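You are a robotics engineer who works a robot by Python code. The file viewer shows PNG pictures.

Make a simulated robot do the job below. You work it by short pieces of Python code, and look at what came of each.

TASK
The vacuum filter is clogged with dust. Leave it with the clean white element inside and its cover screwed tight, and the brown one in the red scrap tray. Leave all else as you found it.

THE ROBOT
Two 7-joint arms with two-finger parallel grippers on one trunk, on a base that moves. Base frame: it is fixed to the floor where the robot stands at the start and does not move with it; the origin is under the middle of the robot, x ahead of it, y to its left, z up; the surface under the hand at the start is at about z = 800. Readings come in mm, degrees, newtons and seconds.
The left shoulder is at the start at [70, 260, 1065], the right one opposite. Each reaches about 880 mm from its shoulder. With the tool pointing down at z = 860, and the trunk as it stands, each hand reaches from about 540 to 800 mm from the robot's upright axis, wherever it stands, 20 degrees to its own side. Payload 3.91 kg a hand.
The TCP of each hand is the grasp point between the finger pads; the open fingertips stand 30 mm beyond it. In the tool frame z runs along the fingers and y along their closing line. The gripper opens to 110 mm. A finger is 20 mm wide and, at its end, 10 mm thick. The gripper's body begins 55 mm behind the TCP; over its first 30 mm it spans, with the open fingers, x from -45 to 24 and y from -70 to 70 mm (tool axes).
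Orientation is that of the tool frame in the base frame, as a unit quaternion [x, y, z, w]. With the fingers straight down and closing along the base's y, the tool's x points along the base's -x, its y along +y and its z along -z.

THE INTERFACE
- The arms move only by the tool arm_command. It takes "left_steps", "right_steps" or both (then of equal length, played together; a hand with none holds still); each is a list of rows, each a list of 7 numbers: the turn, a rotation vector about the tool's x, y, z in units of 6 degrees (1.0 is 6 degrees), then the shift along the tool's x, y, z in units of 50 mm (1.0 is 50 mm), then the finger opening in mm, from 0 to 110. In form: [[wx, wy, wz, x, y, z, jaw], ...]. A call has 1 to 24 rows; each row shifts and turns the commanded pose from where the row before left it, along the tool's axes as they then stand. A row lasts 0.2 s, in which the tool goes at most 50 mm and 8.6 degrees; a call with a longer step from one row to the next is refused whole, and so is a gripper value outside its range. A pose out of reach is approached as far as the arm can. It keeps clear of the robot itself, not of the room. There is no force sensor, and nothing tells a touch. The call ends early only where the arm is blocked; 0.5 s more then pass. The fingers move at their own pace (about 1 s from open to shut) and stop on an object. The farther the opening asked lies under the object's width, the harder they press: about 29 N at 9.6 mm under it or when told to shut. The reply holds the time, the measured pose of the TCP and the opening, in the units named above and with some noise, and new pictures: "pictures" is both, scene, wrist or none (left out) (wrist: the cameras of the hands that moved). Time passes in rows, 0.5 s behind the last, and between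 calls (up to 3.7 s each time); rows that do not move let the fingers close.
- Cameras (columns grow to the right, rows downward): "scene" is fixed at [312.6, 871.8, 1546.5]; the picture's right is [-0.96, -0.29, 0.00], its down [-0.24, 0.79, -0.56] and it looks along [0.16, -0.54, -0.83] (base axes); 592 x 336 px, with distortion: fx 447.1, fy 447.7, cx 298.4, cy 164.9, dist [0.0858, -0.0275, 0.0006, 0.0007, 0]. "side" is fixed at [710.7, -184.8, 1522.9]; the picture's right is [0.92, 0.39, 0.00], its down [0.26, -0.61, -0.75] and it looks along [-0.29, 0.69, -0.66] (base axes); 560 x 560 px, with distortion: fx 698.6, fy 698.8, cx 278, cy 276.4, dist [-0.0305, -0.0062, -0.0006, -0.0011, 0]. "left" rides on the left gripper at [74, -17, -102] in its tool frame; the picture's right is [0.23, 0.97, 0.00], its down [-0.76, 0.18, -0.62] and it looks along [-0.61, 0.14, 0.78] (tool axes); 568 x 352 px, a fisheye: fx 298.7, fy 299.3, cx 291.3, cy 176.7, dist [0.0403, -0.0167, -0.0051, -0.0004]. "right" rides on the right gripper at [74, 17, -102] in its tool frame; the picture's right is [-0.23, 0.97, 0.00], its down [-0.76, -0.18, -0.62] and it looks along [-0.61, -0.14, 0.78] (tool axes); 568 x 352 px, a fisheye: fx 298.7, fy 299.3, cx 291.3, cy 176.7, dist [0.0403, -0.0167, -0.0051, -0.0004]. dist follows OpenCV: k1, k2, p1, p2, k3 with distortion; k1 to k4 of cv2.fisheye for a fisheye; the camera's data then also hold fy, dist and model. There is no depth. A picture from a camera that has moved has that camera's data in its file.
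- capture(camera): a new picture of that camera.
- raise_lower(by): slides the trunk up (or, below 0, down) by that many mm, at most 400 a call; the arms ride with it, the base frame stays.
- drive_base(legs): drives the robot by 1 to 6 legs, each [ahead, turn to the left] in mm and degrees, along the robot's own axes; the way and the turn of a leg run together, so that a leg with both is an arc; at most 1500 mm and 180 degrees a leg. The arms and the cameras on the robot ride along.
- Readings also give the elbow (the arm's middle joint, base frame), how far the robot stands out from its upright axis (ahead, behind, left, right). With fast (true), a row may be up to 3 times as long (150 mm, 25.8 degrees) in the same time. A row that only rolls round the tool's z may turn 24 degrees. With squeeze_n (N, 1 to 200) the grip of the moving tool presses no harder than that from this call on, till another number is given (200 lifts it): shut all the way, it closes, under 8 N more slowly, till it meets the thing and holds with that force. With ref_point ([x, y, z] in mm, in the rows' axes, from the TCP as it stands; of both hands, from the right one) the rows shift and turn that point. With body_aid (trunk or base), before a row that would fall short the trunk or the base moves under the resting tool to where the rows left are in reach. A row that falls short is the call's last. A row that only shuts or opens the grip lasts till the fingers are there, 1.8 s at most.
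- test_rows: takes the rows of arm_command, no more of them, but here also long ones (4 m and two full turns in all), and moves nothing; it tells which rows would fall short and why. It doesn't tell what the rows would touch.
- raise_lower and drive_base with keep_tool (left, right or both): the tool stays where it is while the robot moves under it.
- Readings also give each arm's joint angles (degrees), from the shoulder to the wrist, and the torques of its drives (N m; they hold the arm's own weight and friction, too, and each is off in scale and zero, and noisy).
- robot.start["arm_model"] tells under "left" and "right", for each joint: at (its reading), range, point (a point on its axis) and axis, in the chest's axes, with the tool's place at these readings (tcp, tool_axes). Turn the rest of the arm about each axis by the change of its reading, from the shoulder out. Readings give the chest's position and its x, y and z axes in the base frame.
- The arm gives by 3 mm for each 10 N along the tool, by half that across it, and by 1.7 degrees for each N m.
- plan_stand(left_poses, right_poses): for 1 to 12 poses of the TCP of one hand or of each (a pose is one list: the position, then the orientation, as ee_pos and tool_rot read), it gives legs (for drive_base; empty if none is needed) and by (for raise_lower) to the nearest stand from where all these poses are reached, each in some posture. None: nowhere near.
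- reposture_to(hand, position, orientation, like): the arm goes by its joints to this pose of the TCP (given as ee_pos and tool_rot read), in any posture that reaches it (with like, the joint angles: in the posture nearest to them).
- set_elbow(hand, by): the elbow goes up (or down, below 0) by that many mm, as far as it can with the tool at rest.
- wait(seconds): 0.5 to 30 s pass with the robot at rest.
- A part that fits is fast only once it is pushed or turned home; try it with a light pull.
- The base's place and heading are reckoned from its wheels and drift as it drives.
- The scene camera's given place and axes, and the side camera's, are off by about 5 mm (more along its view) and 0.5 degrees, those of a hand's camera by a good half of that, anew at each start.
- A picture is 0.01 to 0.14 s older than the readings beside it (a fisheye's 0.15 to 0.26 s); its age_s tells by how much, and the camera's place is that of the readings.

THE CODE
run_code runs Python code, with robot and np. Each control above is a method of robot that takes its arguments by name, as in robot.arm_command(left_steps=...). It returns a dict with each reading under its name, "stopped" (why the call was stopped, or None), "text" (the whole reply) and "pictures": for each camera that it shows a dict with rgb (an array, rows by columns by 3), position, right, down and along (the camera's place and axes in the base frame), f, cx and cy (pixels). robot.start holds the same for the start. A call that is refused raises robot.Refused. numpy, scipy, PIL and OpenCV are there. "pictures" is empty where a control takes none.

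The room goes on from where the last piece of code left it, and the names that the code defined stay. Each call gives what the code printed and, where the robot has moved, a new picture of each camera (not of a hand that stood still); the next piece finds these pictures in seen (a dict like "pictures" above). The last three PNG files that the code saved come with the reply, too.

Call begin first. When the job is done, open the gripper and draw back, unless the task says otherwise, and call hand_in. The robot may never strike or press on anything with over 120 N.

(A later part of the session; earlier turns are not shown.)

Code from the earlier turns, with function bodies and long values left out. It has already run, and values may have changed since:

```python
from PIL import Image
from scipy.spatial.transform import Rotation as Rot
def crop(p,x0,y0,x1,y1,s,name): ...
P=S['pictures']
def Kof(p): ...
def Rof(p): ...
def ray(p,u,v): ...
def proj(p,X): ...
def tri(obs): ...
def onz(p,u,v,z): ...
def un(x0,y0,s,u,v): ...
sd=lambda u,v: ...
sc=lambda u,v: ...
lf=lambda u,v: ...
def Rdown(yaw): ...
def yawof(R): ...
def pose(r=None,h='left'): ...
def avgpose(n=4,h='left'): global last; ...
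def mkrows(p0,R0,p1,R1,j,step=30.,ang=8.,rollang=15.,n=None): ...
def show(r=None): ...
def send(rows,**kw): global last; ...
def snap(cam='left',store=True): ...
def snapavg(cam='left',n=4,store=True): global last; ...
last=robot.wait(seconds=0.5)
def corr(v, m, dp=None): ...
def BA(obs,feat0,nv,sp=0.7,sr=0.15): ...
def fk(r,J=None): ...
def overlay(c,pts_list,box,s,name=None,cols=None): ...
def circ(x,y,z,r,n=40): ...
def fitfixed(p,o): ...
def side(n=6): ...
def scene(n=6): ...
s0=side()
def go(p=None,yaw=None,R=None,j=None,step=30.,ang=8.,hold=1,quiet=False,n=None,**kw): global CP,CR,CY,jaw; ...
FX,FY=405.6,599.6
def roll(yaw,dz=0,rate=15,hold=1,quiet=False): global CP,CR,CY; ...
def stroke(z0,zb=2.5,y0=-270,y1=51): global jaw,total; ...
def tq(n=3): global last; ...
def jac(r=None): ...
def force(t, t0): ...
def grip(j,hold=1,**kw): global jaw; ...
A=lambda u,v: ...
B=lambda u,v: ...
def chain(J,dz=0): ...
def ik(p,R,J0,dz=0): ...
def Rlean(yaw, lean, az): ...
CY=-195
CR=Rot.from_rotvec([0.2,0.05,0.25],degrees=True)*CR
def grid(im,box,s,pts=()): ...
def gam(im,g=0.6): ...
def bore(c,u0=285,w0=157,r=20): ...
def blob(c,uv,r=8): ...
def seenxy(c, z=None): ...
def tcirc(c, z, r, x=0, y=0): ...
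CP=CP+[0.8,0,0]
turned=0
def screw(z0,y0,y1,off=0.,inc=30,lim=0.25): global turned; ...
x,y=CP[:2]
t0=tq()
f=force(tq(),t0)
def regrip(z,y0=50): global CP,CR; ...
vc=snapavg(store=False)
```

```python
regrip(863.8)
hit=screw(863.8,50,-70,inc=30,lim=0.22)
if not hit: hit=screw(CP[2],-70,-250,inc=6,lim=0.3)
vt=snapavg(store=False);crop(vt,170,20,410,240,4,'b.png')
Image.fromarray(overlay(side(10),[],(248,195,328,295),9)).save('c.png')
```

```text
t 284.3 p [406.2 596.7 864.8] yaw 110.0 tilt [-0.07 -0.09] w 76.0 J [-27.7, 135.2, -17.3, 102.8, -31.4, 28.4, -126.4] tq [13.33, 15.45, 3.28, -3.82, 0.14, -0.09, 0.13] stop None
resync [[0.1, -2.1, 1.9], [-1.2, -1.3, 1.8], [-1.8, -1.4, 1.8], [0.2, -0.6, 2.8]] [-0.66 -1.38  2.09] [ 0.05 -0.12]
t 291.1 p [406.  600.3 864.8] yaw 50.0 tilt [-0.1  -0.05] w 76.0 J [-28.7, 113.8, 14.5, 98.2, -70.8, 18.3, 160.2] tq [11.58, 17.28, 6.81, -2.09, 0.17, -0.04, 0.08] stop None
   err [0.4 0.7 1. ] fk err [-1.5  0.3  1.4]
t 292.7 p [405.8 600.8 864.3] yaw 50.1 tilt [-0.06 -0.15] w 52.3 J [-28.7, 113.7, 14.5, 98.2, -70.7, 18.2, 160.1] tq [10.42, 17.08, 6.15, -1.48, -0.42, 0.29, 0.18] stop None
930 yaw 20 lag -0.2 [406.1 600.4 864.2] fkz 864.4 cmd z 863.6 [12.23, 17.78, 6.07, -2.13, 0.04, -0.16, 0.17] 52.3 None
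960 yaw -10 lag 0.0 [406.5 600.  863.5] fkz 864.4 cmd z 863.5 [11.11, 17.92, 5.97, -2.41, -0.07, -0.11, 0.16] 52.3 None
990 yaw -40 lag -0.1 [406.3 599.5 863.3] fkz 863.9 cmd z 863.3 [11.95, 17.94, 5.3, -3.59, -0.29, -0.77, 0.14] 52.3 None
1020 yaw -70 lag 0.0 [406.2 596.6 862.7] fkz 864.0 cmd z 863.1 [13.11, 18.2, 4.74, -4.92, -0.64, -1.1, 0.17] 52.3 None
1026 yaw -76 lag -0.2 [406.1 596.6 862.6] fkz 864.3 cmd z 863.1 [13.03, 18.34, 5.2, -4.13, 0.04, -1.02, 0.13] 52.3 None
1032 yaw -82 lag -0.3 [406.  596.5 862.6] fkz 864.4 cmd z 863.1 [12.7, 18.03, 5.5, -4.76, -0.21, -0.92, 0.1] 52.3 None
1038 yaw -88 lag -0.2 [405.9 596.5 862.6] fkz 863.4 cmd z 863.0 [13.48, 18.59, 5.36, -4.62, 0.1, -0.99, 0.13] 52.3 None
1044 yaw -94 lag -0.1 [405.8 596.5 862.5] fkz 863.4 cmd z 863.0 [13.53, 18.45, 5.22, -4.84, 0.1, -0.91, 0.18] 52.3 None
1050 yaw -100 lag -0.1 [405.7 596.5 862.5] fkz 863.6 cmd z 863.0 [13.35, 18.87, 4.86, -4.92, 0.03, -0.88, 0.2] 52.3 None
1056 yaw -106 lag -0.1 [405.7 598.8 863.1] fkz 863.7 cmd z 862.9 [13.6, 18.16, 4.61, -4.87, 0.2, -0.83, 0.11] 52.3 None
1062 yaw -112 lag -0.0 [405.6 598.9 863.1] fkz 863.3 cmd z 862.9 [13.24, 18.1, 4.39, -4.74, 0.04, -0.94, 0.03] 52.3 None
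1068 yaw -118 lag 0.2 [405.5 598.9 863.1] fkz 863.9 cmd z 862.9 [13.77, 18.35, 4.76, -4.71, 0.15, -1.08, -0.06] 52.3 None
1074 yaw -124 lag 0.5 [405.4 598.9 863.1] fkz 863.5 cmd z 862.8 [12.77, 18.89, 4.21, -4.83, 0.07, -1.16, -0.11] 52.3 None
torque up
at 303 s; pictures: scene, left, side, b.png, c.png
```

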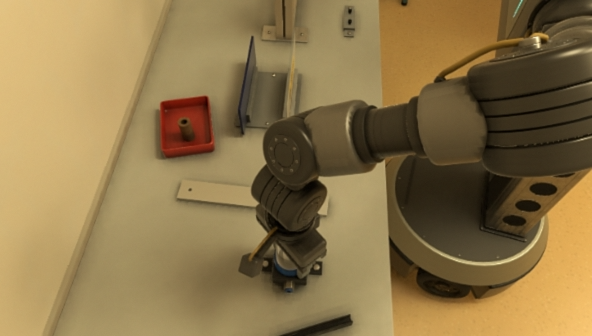

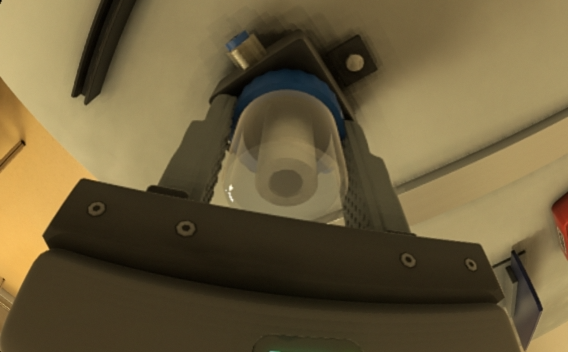

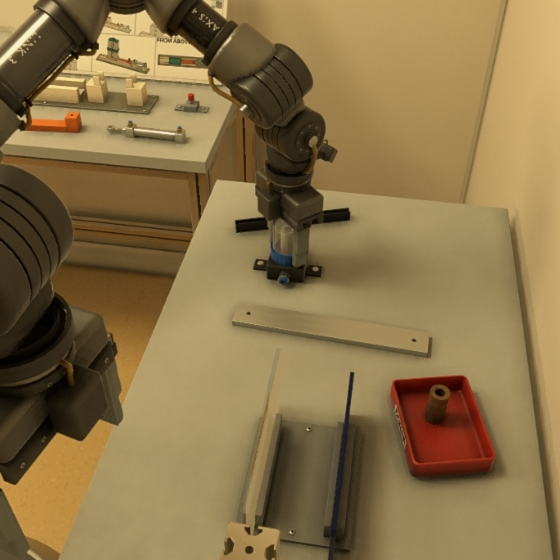

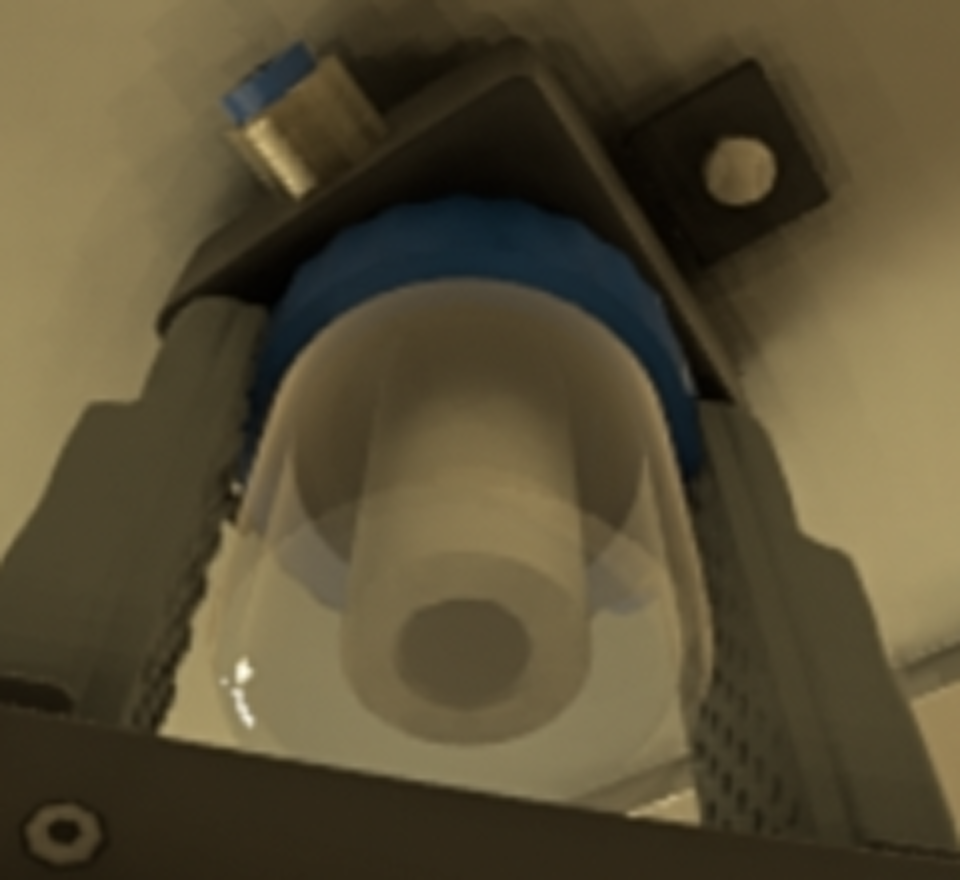

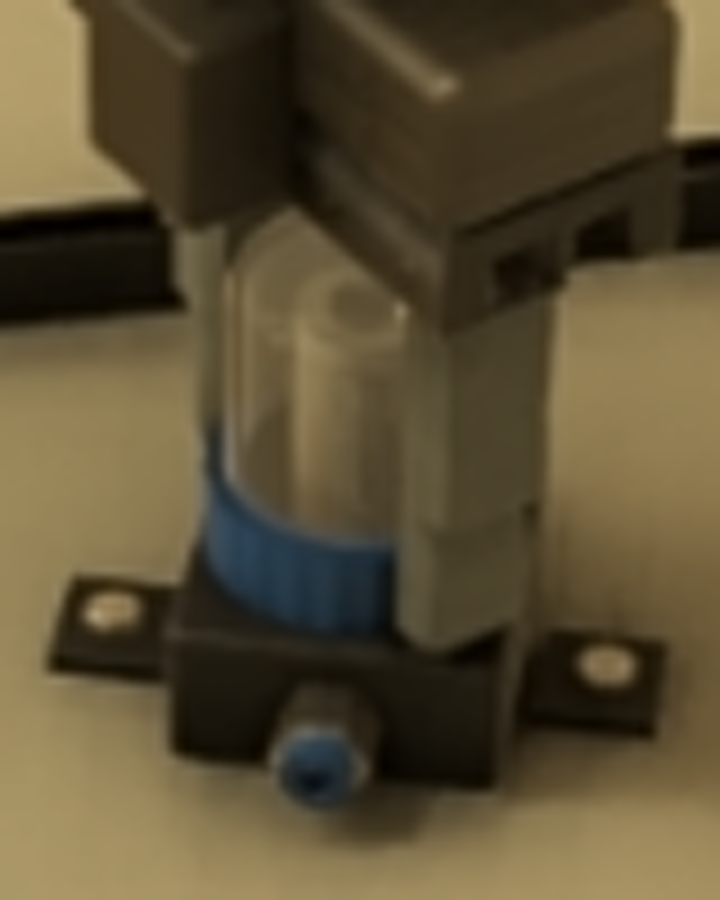

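```python
for i in range(20):
    go([FX,FY-0.3,CP[2]],yaw=CY-2,quiet=True);turned+=2
    t=tq(3);p,R=pose();lag=(yawof(R)-CY+180)%360-180
    print(turned,'yaw',CY,'lag %.1f'%lag,'j7',last['left_joint angles'][6],'tq7 %.2f'%(t[6]-0.18),last['left_grip_width'],last['stopped'])
    if t[6]-0.18<-0.7 or lag>2 or last['stopped']: break
vt2=snapavg(store=False)
Image.fromarray(np.hstack([grid(gam(x['rgb']),(215,50,365,160),5) for x in (vt,vt2)])).save('a.png')
```

```text
1076 yaw -126.0 lag 0.4 j7 -7.8 tq7 -0.27 52.3 None
1078 yaw -128.0 lag 0.4 j7 -9.7 tq7 -0.25 52.3 None
1080 yaw -130.0 lag 0.4 j7 -11.5 tq7 -0.29 52.3 None
1082 yaw -132.0 lag 1.3 j7 -12.5 tq7 -0.81 52.3 None
at 309 s; pictures: scene, left, side, a.png
```

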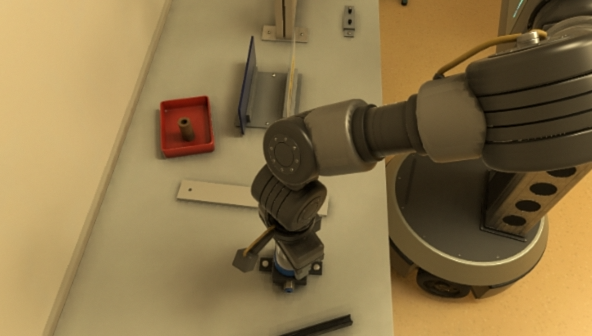

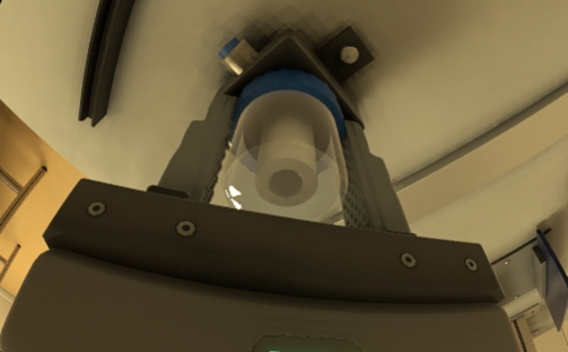

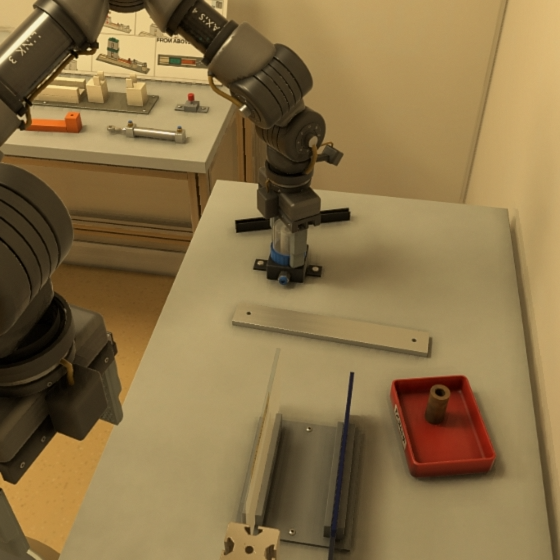

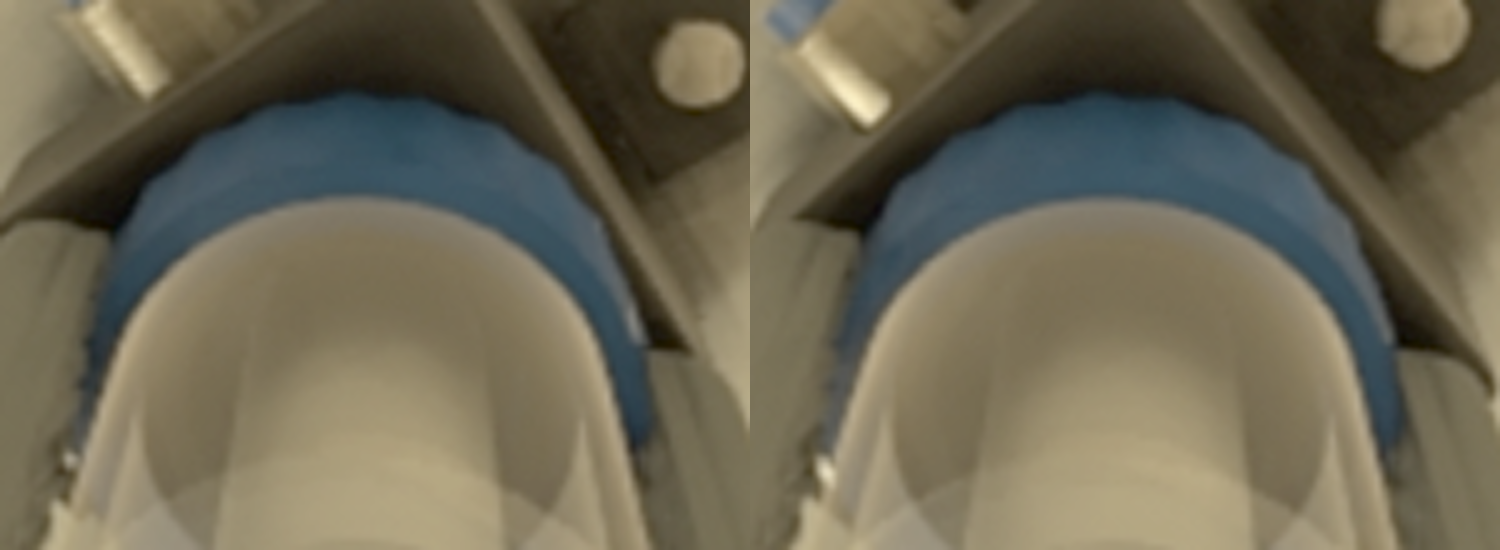

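```python
grip(80,hold=2)
go([FX,FY,960],step=15)
go([FX,FY,1000],yaw=0,j=110)
go([393,448,1067],step=30)
sf=side(8);cf=scene(8)
Image.fromarray(np.hstack([overlay(s,[],(248,205,328,295),8) for s in (s0,sf)])).save('a.png')
d=np.abs(sf['rgb'].astype(int)-P['side']['rgb'].astype(int)).max(2)
Image.fromarray(np.hstack([P['side']['rgb'],sf['rgb'],np.repeat(np.clip(d*4,0,255).astype(np.uint8)[...,None],3,2)])).save('b.png')
print(last['text'])
```

```text
t 310.4 p [406.7 599.8 863.5] yaw -132.1 tilt [-0.2   0.16] w 80.3 J [-26.4, 127.3, -6.9, 101.0, -46.9, 25.6, -14.0] tq [12.35, 16.59, 4.86, -3.5, 0.1, -0.01, 0.16] stop None
t 312.3 p [406.2 598.7 962.3] yaw -132.1 tilt [-0.2   0.16] w 80.3 J [-16.8, 134.4, -8.7, 98.6, -52.9, 37.2, -17.3] tq [11.17, 17.0, 4.9, -4.38, 0.05, 0.06, 0.15] stop None
   err [ 0.6 -0.9  2.3] fk err [-0.8 -1.4  1.8]
t 316.1 p [ 404.8  598.9 1000.1] yaw -0.1 tilt [ 0.11 -0.11] w 109.9 J [-14.2, 131.3, 0.4, 94.2, -68.5, 38.3, 107.2] tq [11.73, 17.28, 5.83, -3.64, 0.18, -0.07, 0.26] stop None
   err [-0.8 -0.7  0.1] fk err [-0.4 -0.2  0.9]
t 318.0 p [ 392.   448.3 1068.6] yaw -0.2 tilt [ 0.11 -0.  ] w 109.9 J [-8.4, 138.8, 18.0, 113.5, -69.9, 44.9, 133.6] tq [10.3, 12.29, 4.89, -4.88, 0.1, 0.13, 0.12] stop None
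   err [-1.   0.3  1.6] fk err [-0.9 -0.9  2.2]
t: 318.0
left_ee_pos: [392.0, 448.3, 1068.6]
left_tool_rot: [0.002, 1.0, 0.0, 0.001]
left_grip_width: 109.9
left_joint angles: [-8.4, 138.8, 18.0, 113.5, -69.9, 44.9, 133.6]
left_joint torques: [10.3, 12.29, 4.89, -4.88, 0.1, 0.13, 0.12]
left_elbow: [140.8, 501.2, 1345.3]
right_ee_pos: [456.9, 26.5, 1096.8]
right_tool_rot: [0.0, 1.0, -0.001, 0.0]
right_grip_width: 110.1
right_joint angles: [147.6, -7.0, -119.9, 86.5, -53.6, 59.2, -172.3]
right_joint torques: [15.72, 10.02, 4.32, -6.41, -0.13, -0.02, 0.14]
right_elbow: [281.1, -185.6, 1372.6]
left joints allow a turn about the tool's z of: [300.0, -40.0]
trunk travel left (down, up): [-575.0, 365.0]
robot x, y, heading: [-0.8, -3.5, 0.1]
stands out: [503.0, 284.0, 585.0, 323.0]
chest position: [0.1, 0.5, 1064.2]
chest axes: [[1.0, 0.0, -0.0002], [0.0, 1.0, -0.0006], [0.0002, 0.0006, 1.0]]
at 318 s; pictures: scene, left, side, a.png, b.png
```

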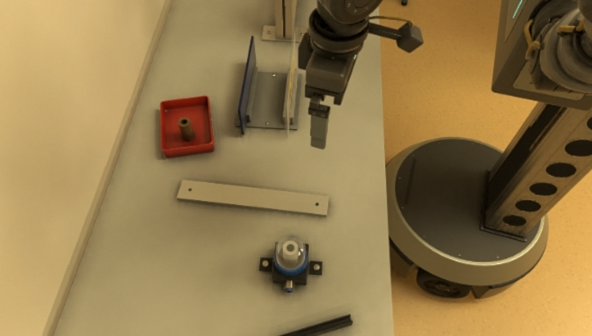

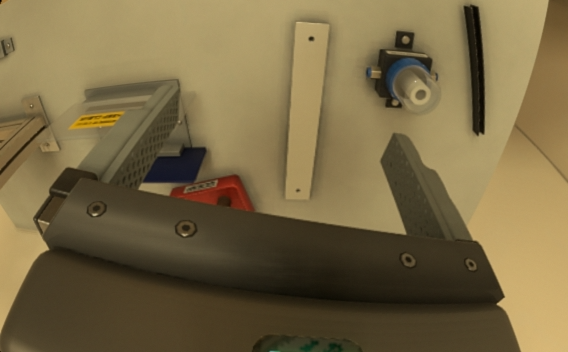

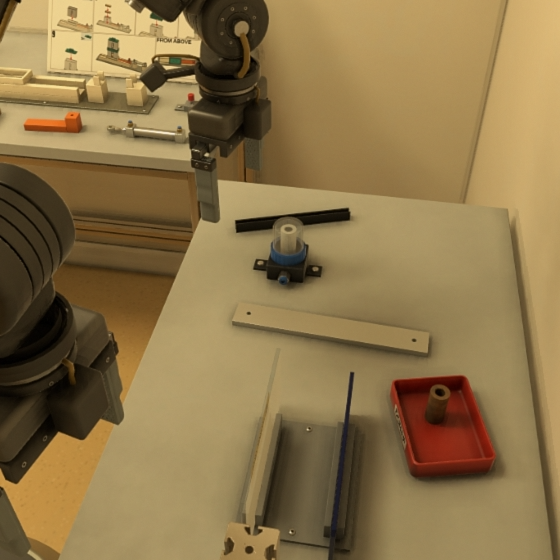

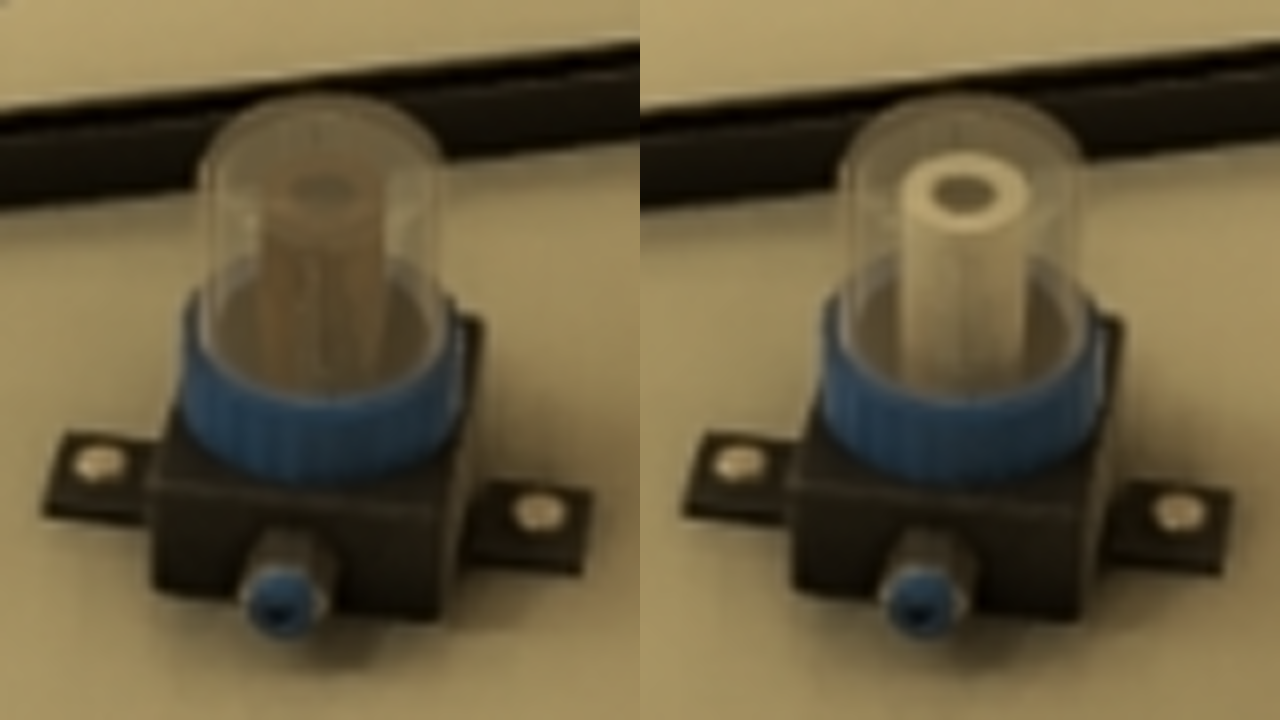

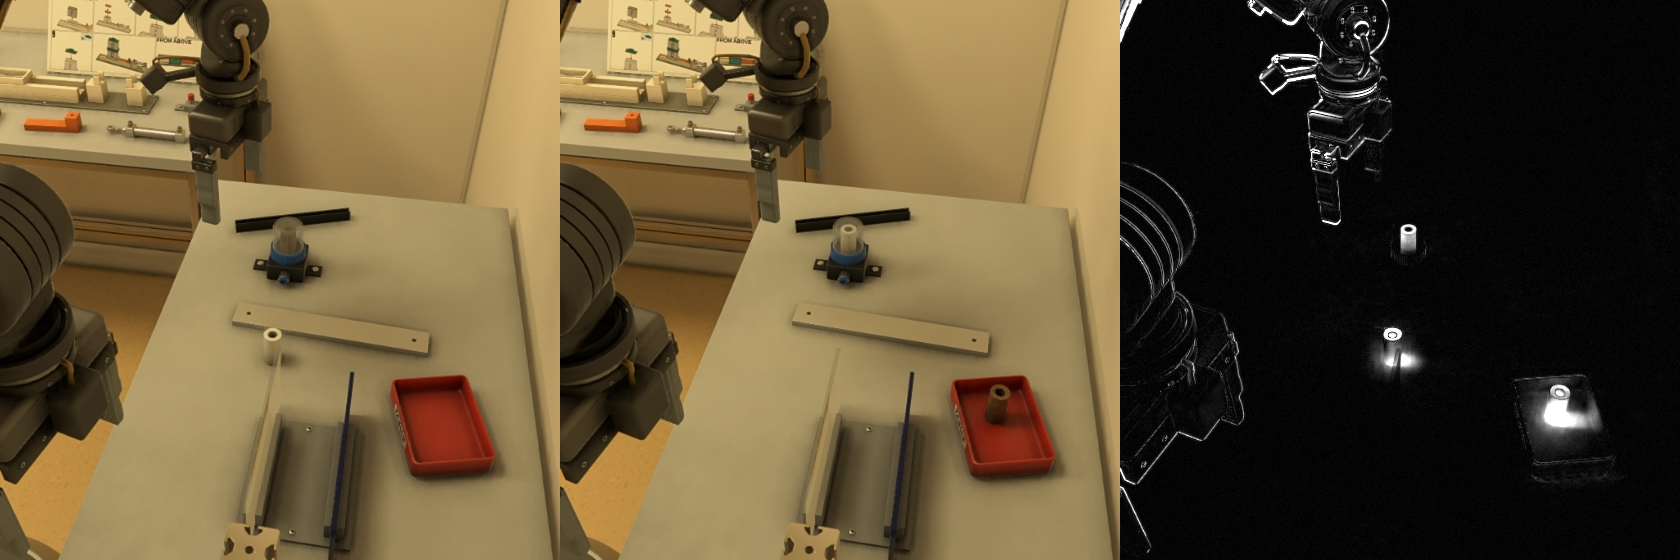

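Request:
hand_in()

```text
Handed in.
```

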